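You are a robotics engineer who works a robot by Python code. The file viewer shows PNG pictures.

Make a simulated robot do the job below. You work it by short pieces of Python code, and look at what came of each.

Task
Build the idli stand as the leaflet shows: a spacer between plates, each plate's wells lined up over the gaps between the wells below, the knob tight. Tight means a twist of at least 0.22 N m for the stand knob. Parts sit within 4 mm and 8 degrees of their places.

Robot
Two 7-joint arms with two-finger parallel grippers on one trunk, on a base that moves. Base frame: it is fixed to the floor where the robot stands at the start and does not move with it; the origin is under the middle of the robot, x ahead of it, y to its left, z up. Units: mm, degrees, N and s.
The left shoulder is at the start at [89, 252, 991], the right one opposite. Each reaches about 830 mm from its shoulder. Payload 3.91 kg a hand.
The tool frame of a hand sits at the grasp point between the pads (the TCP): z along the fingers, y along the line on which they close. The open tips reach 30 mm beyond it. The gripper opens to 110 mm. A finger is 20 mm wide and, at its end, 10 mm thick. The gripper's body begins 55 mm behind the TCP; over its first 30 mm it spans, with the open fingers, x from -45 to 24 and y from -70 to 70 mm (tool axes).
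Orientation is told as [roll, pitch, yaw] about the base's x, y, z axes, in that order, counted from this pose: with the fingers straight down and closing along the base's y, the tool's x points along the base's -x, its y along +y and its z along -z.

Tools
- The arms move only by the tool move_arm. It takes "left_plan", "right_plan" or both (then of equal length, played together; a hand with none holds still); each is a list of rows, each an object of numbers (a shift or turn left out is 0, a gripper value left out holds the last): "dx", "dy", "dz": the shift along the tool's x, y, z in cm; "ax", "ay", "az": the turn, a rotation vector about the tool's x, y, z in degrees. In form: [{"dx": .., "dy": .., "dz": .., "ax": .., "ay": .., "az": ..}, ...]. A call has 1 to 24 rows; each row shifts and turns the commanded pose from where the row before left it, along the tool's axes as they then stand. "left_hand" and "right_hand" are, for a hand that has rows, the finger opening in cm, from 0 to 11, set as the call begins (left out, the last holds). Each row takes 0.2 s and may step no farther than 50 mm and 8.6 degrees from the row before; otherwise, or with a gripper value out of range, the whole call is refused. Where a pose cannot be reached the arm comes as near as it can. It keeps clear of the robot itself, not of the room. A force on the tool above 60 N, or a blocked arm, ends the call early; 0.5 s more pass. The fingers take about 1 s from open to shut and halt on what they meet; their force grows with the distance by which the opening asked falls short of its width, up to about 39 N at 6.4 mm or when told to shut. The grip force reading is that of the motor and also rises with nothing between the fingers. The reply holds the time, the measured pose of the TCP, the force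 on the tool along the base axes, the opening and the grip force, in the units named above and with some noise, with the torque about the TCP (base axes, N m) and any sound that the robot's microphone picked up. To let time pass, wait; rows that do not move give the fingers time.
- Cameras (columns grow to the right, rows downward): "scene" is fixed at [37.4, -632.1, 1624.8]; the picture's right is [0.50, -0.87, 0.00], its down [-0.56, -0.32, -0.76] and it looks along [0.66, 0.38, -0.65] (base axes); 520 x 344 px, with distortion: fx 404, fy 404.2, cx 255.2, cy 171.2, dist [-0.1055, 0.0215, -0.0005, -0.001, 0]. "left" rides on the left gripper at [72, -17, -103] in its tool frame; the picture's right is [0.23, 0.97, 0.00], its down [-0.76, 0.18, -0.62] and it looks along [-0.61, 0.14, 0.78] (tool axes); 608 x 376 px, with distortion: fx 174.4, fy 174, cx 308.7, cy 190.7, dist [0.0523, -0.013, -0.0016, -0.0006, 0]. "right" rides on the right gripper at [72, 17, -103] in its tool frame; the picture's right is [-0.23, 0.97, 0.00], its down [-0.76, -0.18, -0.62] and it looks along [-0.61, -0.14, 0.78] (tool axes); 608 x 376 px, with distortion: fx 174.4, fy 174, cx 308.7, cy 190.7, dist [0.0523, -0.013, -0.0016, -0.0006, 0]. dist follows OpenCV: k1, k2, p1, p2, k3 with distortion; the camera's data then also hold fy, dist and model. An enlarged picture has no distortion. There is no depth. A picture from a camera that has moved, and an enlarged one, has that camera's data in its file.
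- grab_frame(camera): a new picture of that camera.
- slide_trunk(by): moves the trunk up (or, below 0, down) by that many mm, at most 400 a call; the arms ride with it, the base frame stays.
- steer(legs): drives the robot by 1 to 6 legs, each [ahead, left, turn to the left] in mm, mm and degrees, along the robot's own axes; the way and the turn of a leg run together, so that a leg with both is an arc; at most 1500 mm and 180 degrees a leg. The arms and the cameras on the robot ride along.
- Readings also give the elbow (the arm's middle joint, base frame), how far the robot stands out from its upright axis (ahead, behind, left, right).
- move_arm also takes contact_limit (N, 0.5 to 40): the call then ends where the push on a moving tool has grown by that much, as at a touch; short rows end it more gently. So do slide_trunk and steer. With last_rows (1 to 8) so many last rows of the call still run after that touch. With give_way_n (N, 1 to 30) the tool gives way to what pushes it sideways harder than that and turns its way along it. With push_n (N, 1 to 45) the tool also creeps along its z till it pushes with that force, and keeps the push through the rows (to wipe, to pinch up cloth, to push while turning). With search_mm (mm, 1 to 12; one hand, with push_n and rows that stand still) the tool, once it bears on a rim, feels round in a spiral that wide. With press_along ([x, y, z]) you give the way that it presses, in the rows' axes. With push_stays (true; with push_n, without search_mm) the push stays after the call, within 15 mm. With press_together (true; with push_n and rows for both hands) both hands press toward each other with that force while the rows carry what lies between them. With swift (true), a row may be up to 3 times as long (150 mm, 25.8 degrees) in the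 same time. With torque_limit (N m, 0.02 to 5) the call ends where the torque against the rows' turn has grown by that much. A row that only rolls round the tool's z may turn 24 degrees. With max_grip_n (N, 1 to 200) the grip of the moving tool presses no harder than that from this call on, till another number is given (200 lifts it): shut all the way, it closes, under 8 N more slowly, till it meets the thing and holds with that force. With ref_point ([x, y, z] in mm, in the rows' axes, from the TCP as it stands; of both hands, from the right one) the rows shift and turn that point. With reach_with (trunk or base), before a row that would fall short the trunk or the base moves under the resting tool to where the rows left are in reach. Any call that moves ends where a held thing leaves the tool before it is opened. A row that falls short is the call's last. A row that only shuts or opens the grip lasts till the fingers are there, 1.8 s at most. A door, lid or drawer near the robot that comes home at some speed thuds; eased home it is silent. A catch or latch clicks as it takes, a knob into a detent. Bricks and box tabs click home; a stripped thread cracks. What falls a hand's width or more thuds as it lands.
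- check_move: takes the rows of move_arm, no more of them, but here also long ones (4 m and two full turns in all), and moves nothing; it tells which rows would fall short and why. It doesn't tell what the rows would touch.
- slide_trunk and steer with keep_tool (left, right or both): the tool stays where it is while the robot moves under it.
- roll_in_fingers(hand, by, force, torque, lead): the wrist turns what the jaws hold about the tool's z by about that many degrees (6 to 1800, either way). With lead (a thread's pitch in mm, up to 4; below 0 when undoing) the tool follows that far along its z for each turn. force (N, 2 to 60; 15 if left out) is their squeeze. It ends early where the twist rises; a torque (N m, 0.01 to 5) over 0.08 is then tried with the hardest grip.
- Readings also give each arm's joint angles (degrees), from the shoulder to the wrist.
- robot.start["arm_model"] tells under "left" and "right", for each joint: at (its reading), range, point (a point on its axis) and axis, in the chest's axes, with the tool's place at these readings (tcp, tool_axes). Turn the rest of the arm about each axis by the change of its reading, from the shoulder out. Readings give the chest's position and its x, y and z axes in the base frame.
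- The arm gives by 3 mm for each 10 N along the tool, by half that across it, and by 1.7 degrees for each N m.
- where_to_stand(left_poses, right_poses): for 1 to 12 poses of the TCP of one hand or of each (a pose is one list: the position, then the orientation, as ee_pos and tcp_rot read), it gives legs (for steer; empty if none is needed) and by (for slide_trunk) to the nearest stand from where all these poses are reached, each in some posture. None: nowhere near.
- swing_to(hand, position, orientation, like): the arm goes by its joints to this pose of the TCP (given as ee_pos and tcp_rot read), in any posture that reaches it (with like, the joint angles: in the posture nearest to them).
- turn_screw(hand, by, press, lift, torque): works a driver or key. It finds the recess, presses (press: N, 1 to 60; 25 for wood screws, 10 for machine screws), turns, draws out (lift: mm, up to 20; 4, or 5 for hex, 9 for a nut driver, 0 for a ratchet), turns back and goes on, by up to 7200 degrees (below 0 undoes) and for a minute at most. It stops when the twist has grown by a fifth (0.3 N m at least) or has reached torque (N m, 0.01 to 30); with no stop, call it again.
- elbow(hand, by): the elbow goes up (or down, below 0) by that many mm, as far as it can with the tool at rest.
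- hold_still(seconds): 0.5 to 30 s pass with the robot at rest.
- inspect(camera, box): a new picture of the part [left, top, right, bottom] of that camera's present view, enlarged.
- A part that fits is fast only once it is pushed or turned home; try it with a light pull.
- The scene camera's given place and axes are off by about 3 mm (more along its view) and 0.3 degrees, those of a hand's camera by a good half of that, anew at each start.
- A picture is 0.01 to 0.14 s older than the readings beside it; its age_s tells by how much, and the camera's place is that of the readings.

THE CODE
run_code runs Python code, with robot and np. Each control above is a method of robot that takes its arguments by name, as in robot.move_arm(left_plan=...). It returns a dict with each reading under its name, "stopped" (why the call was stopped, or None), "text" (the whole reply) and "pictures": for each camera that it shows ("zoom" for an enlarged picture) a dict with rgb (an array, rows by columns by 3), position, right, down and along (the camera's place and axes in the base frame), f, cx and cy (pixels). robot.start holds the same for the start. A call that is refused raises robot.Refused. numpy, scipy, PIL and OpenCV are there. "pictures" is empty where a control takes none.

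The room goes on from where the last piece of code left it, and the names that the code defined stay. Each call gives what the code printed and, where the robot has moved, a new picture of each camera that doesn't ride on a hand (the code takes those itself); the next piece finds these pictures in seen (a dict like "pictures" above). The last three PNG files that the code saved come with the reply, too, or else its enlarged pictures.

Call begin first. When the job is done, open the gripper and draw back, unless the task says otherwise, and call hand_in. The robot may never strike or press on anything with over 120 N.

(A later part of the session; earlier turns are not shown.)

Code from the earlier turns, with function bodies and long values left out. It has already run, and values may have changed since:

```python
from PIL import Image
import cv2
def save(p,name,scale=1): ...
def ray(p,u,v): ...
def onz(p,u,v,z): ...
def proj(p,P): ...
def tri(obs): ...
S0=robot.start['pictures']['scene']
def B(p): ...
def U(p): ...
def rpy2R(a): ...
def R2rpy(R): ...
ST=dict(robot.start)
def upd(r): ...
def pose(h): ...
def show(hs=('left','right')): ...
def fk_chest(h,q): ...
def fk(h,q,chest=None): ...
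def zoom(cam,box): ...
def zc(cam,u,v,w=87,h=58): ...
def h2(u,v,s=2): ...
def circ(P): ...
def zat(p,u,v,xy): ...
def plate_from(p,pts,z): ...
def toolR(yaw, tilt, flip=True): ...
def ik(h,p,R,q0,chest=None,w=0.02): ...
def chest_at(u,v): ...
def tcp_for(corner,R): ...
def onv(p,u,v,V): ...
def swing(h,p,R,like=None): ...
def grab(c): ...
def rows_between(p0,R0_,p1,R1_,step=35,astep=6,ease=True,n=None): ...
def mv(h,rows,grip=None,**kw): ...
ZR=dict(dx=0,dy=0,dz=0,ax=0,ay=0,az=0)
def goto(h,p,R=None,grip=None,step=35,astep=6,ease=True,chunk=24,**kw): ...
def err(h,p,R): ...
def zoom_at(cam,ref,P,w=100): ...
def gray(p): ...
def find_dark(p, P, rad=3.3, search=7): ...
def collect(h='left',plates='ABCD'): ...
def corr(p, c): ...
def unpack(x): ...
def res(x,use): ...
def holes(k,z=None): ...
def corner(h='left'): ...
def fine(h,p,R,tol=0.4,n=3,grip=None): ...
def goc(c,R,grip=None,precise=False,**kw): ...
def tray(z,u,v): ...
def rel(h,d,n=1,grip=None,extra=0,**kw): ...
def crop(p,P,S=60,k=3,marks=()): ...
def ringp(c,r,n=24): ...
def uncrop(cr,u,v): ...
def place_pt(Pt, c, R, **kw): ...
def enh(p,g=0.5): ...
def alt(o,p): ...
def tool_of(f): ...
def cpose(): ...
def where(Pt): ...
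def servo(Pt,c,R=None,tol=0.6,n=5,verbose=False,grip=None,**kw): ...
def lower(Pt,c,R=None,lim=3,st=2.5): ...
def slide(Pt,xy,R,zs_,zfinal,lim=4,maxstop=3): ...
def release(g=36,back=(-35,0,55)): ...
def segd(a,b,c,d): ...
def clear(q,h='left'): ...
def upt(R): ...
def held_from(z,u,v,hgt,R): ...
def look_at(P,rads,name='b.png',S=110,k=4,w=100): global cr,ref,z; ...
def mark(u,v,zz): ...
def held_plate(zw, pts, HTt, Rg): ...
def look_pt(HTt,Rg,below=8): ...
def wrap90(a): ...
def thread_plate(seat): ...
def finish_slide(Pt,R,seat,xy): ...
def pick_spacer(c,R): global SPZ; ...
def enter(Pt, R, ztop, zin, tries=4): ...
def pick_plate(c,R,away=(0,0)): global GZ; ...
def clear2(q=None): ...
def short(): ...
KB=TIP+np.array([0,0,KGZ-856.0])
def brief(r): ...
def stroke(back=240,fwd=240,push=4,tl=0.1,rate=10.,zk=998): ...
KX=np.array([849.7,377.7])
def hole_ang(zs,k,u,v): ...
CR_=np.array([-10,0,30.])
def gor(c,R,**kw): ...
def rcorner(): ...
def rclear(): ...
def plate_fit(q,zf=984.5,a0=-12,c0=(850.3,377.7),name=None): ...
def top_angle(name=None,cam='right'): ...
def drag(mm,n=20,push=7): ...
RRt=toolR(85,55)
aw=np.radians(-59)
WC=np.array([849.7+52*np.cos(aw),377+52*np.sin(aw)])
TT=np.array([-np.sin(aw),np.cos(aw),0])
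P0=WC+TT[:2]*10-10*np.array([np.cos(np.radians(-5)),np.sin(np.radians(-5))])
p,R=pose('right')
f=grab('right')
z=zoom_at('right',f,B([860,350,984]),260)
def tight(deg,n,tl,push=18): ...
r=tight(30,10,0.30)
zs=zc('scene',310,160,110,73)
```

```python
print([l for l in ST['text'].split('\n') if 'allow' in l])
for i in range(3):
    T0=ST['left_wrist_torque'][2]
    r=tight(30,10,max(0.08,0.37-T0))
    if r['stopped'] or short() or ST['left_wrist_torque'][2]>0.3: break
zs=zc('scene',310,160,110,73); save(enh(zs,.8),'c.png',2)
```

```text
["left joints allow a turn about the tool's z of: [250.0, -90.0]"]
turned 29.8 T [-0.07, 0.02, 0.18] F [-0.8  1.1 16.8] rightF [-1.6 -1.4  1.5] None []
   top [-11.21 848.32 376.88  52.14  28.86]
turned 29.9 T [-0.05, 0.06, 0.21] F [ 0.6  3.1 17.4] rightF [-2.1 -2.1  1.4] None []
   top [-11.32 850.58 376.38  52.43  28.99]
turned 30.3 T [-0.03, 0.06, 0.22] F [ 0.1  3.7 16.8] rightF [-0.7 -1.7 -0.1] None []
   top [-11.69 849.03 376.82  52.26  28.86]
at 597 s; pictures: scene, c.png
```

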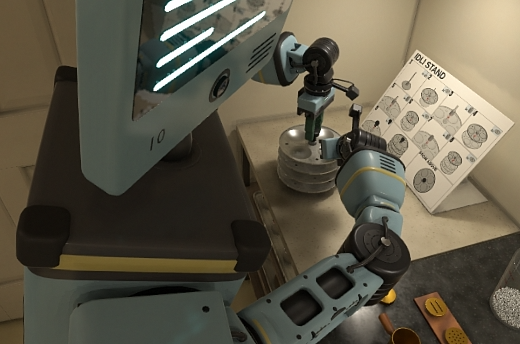

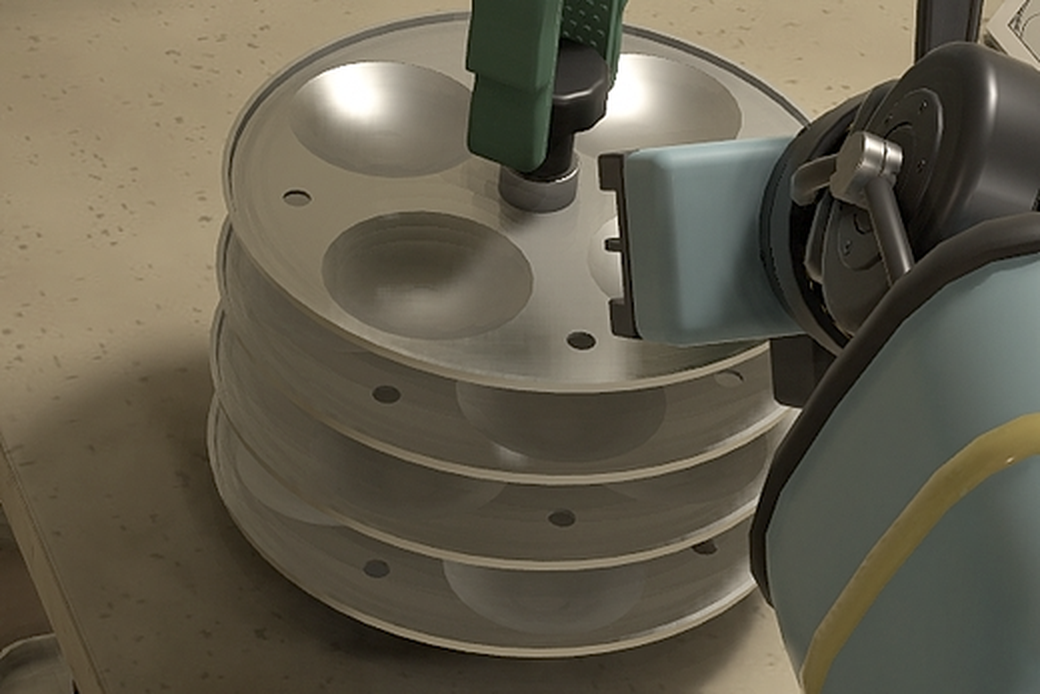

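```python
def regrip(back=120):
    for i in range(3):
        Fz=ST['left_ft_force'][2]
        if Fz<4: break
        rel('left',[0,0,min(3,Fz*0.2)],n=2,extra=2)
    mv('left',[ZR]*3,grip=44); n=int(np.ceil(back/20)); r=mv('left',[dict(az=-back/n)]*n); print(r['stopped'],short())
    print(servo(KB,[*KX,996],None,tol=0.9,n=4).round(1))
    mv('left',[ZR]*3,grip=0); print('zero T',ST['left_wrist_torque'],ST['left_opening']); mv('left',[ZR]*6,push_n=18,push_stays=True)
regrip(120)
for i in range(3):
    T0=ST['left_wrist_torque'][2]
    r=tight(30,10,max(0.08,0.42-T0))
    if r['stopped'] or short() or ST['left_wrist_torque'][2]>0.33: break
zs=zc('scene',310,160,110,73); save(enh(zs,.8),'c.png',2)
```

```text
None []
[849.  378.7 996. ]
zero T [0.01, 0.02, -0.02] 31.7
turned 14.2 T [-0.03, 0.05, 0.03] F [-1.3 -0.7  0. ] rightF [-2.4 -0.7  0.3] stopped in row 6 (left hand): the torque grew by the amount asked; the commanded pose is now the measured one []
   top [-11.1  851.43 376.06  52.25  28.93]
at 610 s; pictures: scene, c.png
```

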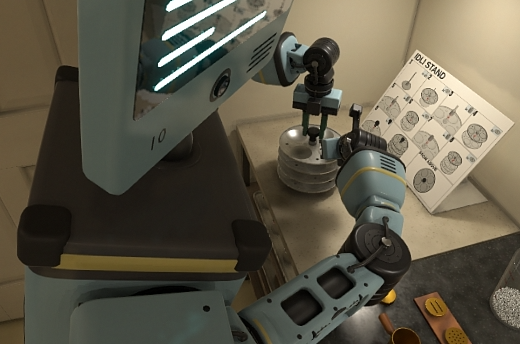

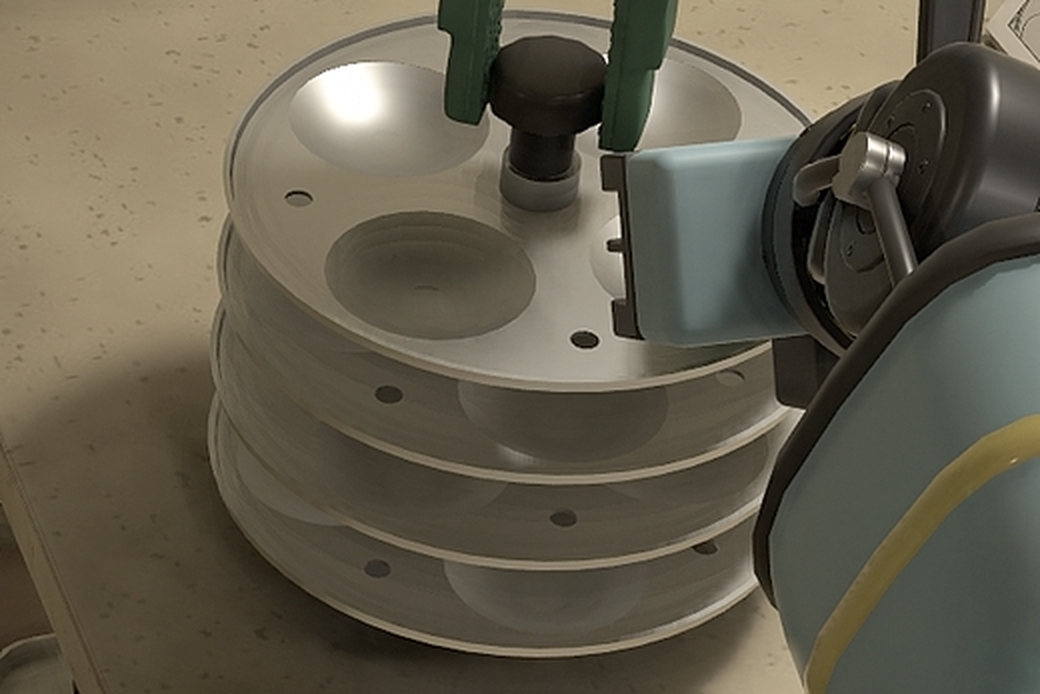

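```python
brief(ST)
mv('left',[ZR]*6,push_n=18,push_stays=True); y0=ST['left_tcp_rot'][2]; print(ST['left_wrist_torque'])
for i in range(10):
    r=mv('left',[dict(az=0.5)]*2,push_n=18,push_stays=True)
    print(round((y0-ST['left_tcp_rot'][2]+180)%360-180,1),ST['left_wrist_torque'],U(ST['left_ft_force']).round(1),U(ST['right_ft_force']).round(1),r['stopped'],short())
    if ST['left_wrist_torque'][2]>0.32: break
for i in range(3): print(upd(robot.hold_still(seconds=0.5))['left_wrist_torque'])
print(top_angle(cam='left')[0])
```

```text
time_s: 609.6
left_ee_pos: [866.8, -334.4, 1041.0]
left_tcp_rot: [0.4, 0.2, -169.0]
left_ft_force: [-1.4, 0.4, 0.0]
left_wrist_torque: [-0.03, 0.05, 0.03]
left_opening: 31.7
left_grasp_force: 38.7
left joints allow a turn about the tool's z of: [270.0, -70.0]
stops so far: 1
stopped in row 6 (left hand): the torque grew by the amount asked; the commanded pose is now the measured one
[0.15, 0.14, 0.04]
0.3 [0.18, 0.14, 0.49] [-3.5  0.  16.9] [-0.3  0.3  0.5] None []
[0.18, 0.16, 0.39]
[0.23, 0.15, 0.35]
[0.21, 0.14, 0.41]
[-10.99 850.3  377.39  52.43  29.03]
at 613 s; pictures: scene, 1140_zoom.png
```

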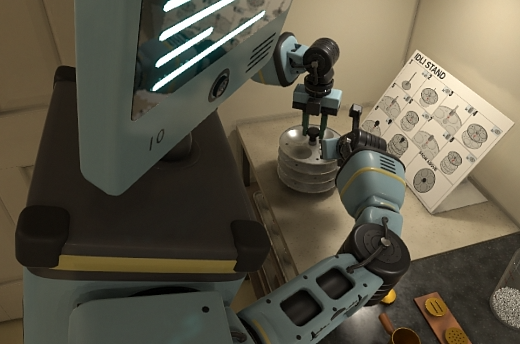

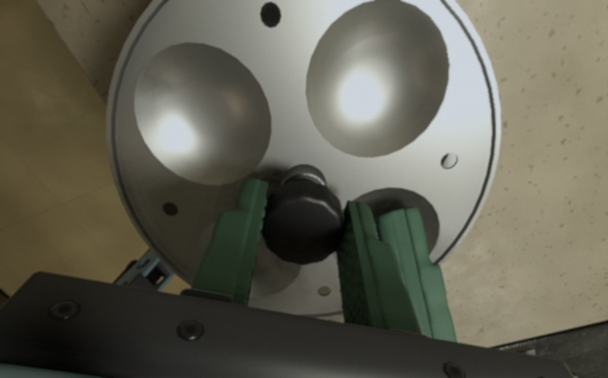

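```python
mv('left',[dict(az=-0.3)]*2+[ZR]); print(ST['left_wrist_torque'])
rel('right',-TT*6,n=3); rel('right',[0,-12,22],n=4); show(['right'])
gor([860,200,1060],RRt,step=20); print(rclear(),short())
for i in range(3):
    Fz=ST['left_ft_force'][2]
    if Fz<4: break
    rel('left',[0,0,min(3,Fz*0.2)],n=2,extra=2)
show(['left'])
mv('left',[ZR]*3,grip=70); rel('left',[0,0,70],n=5); show(['left'])
gor([860,-60,1150],toolR(40,45),step=25,grip=60); show(['right']); print(rclear(),short())
gor([880,-270,1150],toolR(10,40),step=25); show(['right']); print(rclear(),short())
zs=zc('scene',310,155,110,73); save(enh(zs,.8),'c.png',2)
print(top_angle('b.png',cam='left'))
```

```text
[0.21, 0.17, 0.04]
right uvz [ 879.7  310.8 1029.2] z [ 0.073  0.815 -0.575] x [0.051 0.573 0.818] elb [ 750. -124. 1138.] q [100. -14. -86.  59. -85.  38. -20.] open 0.1 gf 27.6 F [-0.5  0.5  0. ] T [0.02 0.02 0.04]
(212, array([ 770., -273., 1173.]), array([ 847.,   25., 1193.])) []
left uvz [ 849.5  376.5 1040.9] z [ 0.012  0.002 -1.   ] x [0.565 0.825 0.009] elb [ 605.  547. 1149.] q [ 89.  63. -56. 108. -96. 106.  97.] open 31.7 gf 38.8 F [-3.7  1.1  3.2] T [0.01 0.02 0.  ]
left uvz [ 849.5  377.7 1110.1] z [ 0.011  0.001 -1.   ] x [0.564 0.826 0.007] elb [ 614.  551. 1192.] q [106.  63. -66. 105. -87. 110.  98.] open 70.0 gf 0.0 F [ 0.1  0.5 -0.2] T [ 0.01 -0.01  0.02]
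right uvz [ 849.2  -68.9 1180. ] z [ 0.535  0.458 -0.71 ] x [0.54  0.46  0.705] elb [ 686. -453. 1262.] q [ 126.   45.  -83.  127. -102.   65.   48.] open 60.2 gf 0.0 F [ 0.  -0.4  0. ] T [-0.01 -0.01 -0.01]
(379, array([ 685., -453., 1264.]), array([ 747., -155., 1315.])) []
right uvz [ 866.2 -270.4 1177.2] z [ 0.633  0.109 -0.766] x [0.755 0.13  0.643] elb [ 578. -539. 1243.] q [ 128.   69.  -84.  128. -102.   78.   51.] open 60.2 gf 0.1 F [-1.6 -0.4  0.1] T [ 0.01  0.03 -0.03]
(451, array([ 577., -538., 1245.]), array([ 745., -291., 1324.])) []
(array([-11.08, 850.08, 376.2 ,  52.28,  28.93]), np.float64(0.42))
at 631 s; pictures: scene, c.png, b.png
```

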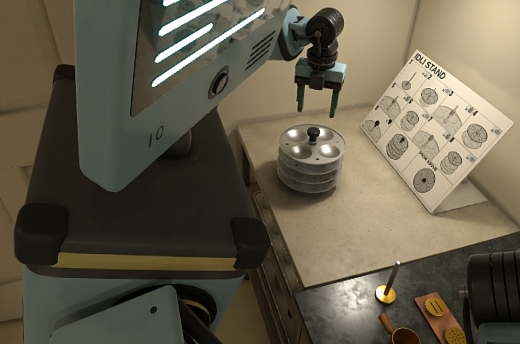

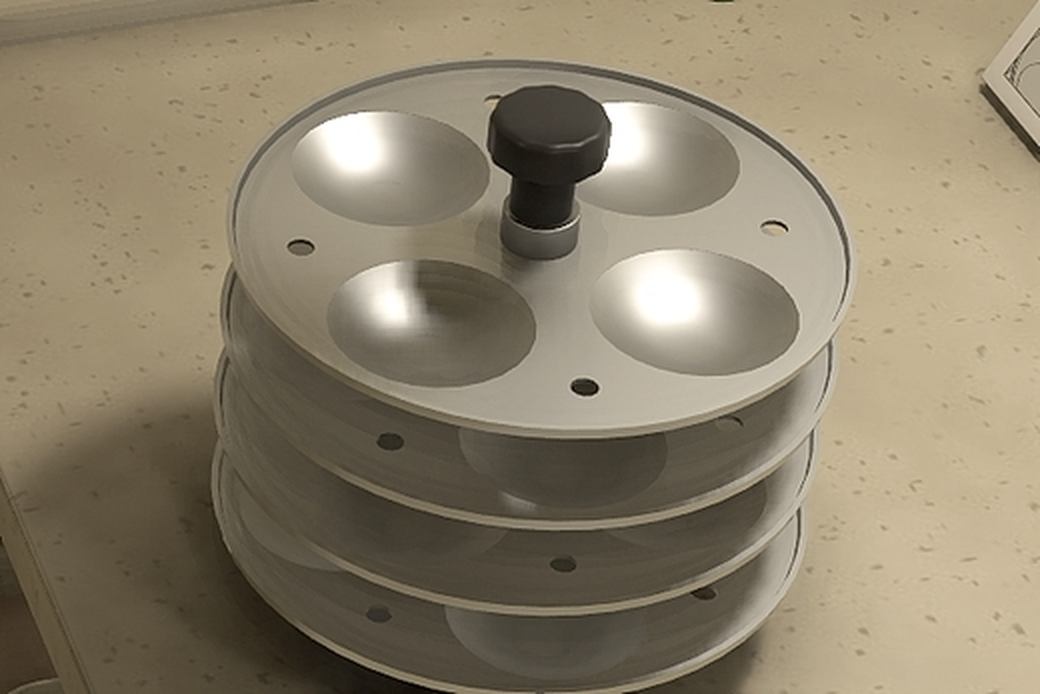

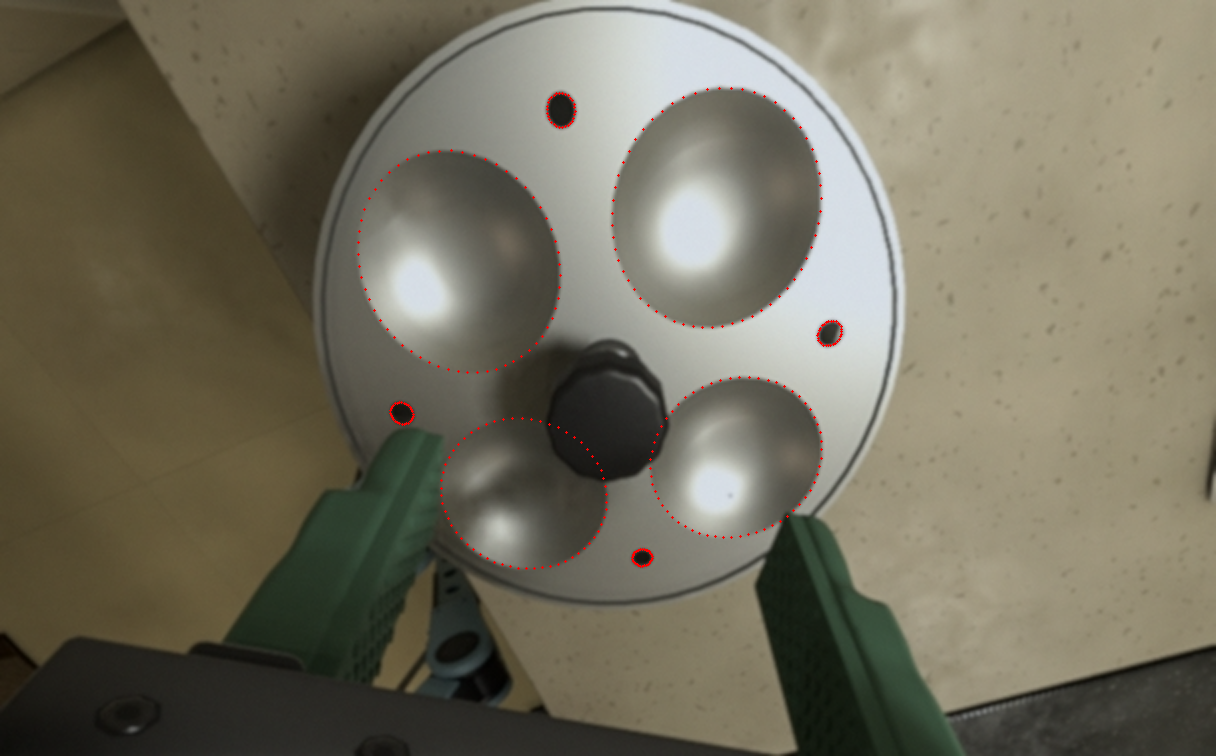

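```python
AXS=np.array([852.3,377.8])
print([(a[0],)+tuple(float(x) for x in hole_ang(zs,*a)) for a in [(4,301,247),(4,775,229),(4,585,387),(3,390,441),(2,563,564),(1,378,614)]])
k0=zc('scene',313,139,87,58)
goto('left',B([770,400,1190]),toolR(10,25),grip=90,step=25); show(['left']); print(clear2(),short())
r=upd(robot.hold_still(seconds=10)); print(short())
k1=zc('scene',313,139,87,58)
Image.fromarray(np.hstack([cv2.resize(enh(k,.6)['rgb'][70:250,180:340],None,fx=3,fy=3,interpolation=cv2.INTER_CUBIC) for k in (k0,k1)])).save('a.png')
zs=zc('scene',310,155,110,73); save(enh(zs,.8),'c.png',2)
S9=grab('scene'); Image.fromarray(cv2.resize(np.hstack([S0['rgb'][30:,230:],S9['rgb'][30:,230:]]),None,fx=2,fy=2,interpolation=cv2.INTER_CUBIC)).save('b.png')
```

```text
[(4, -11.2, 67.8), (4, -11.5, 69.0), (4, -10.6, 68.6), (3, 35.0, 68.6), (2, -10.1, 68.6), (1, 36.4, 69.0)]
left uvz [ 769.8  400.6 1189.7] z [ 0.416  0.074 -0.906] x [0.893 0.156 0.423] elb [ 510.  590. 1214.] q [112.  82. -57. 130. -88. 104.  56.] open 89.9 gf 0.0 F [-1.2 -0.5 -0.7] T [0.01 0.01 0.02]
{'upper': 359, 'fore': 350, 'elb': [510.0, 591.0, 1217.0], 'left': 661} []
[]
at 644 s; pictures: scene, a.png, c.png, b.png
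```

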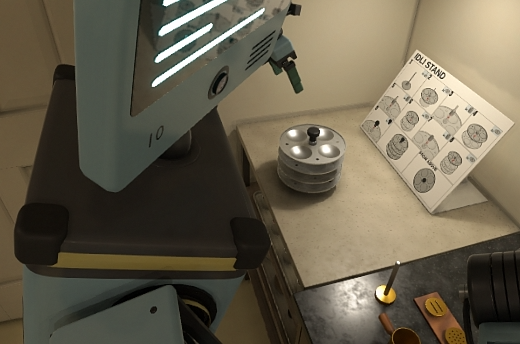

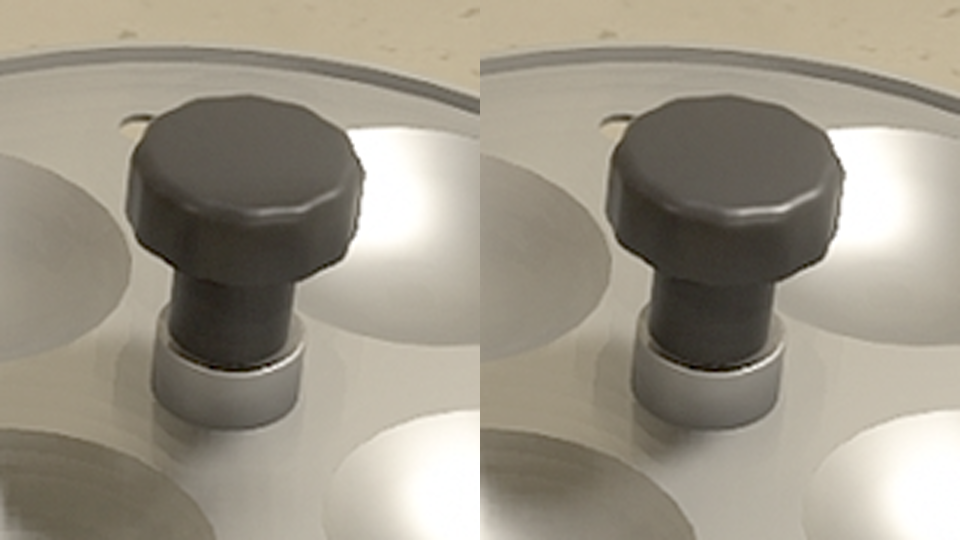

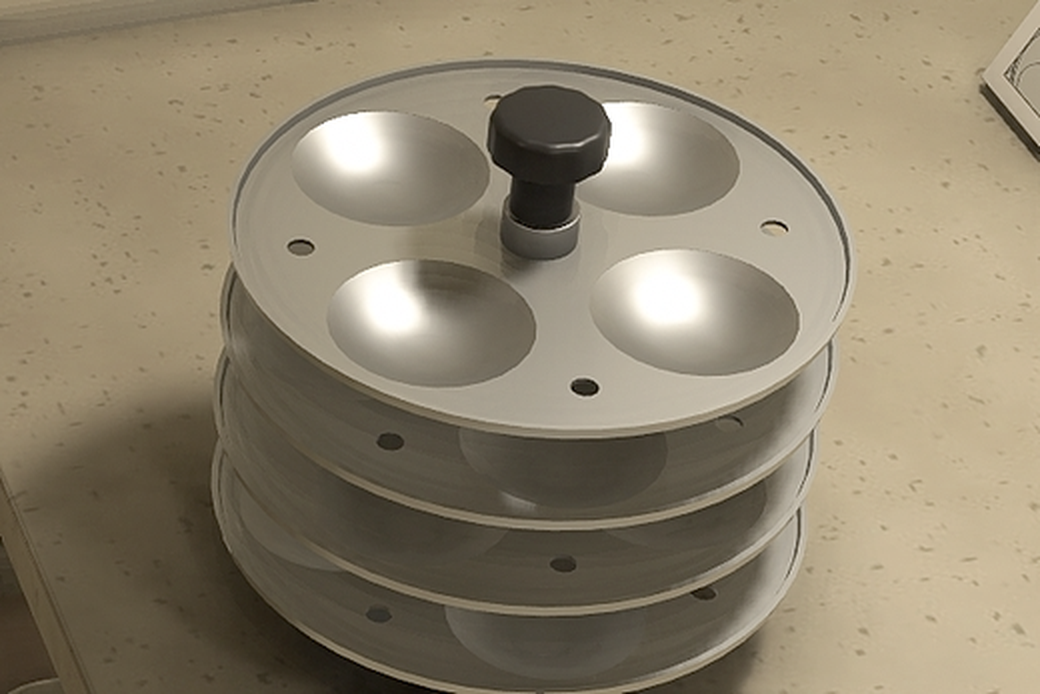

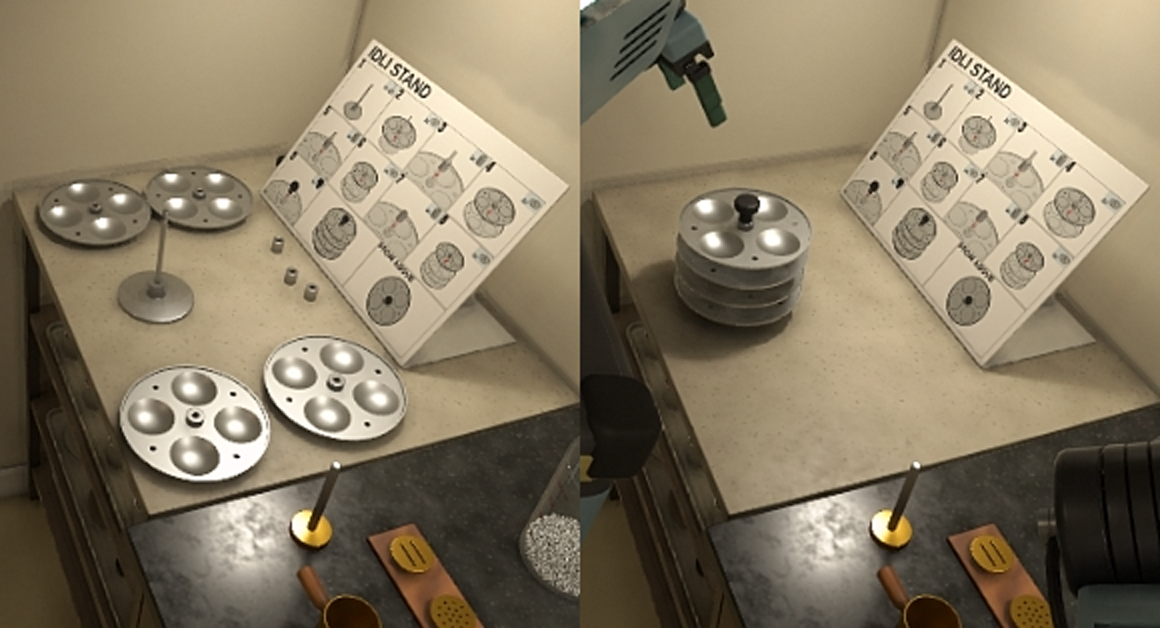

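Request:
hand_in()

```text
Handed in.
```

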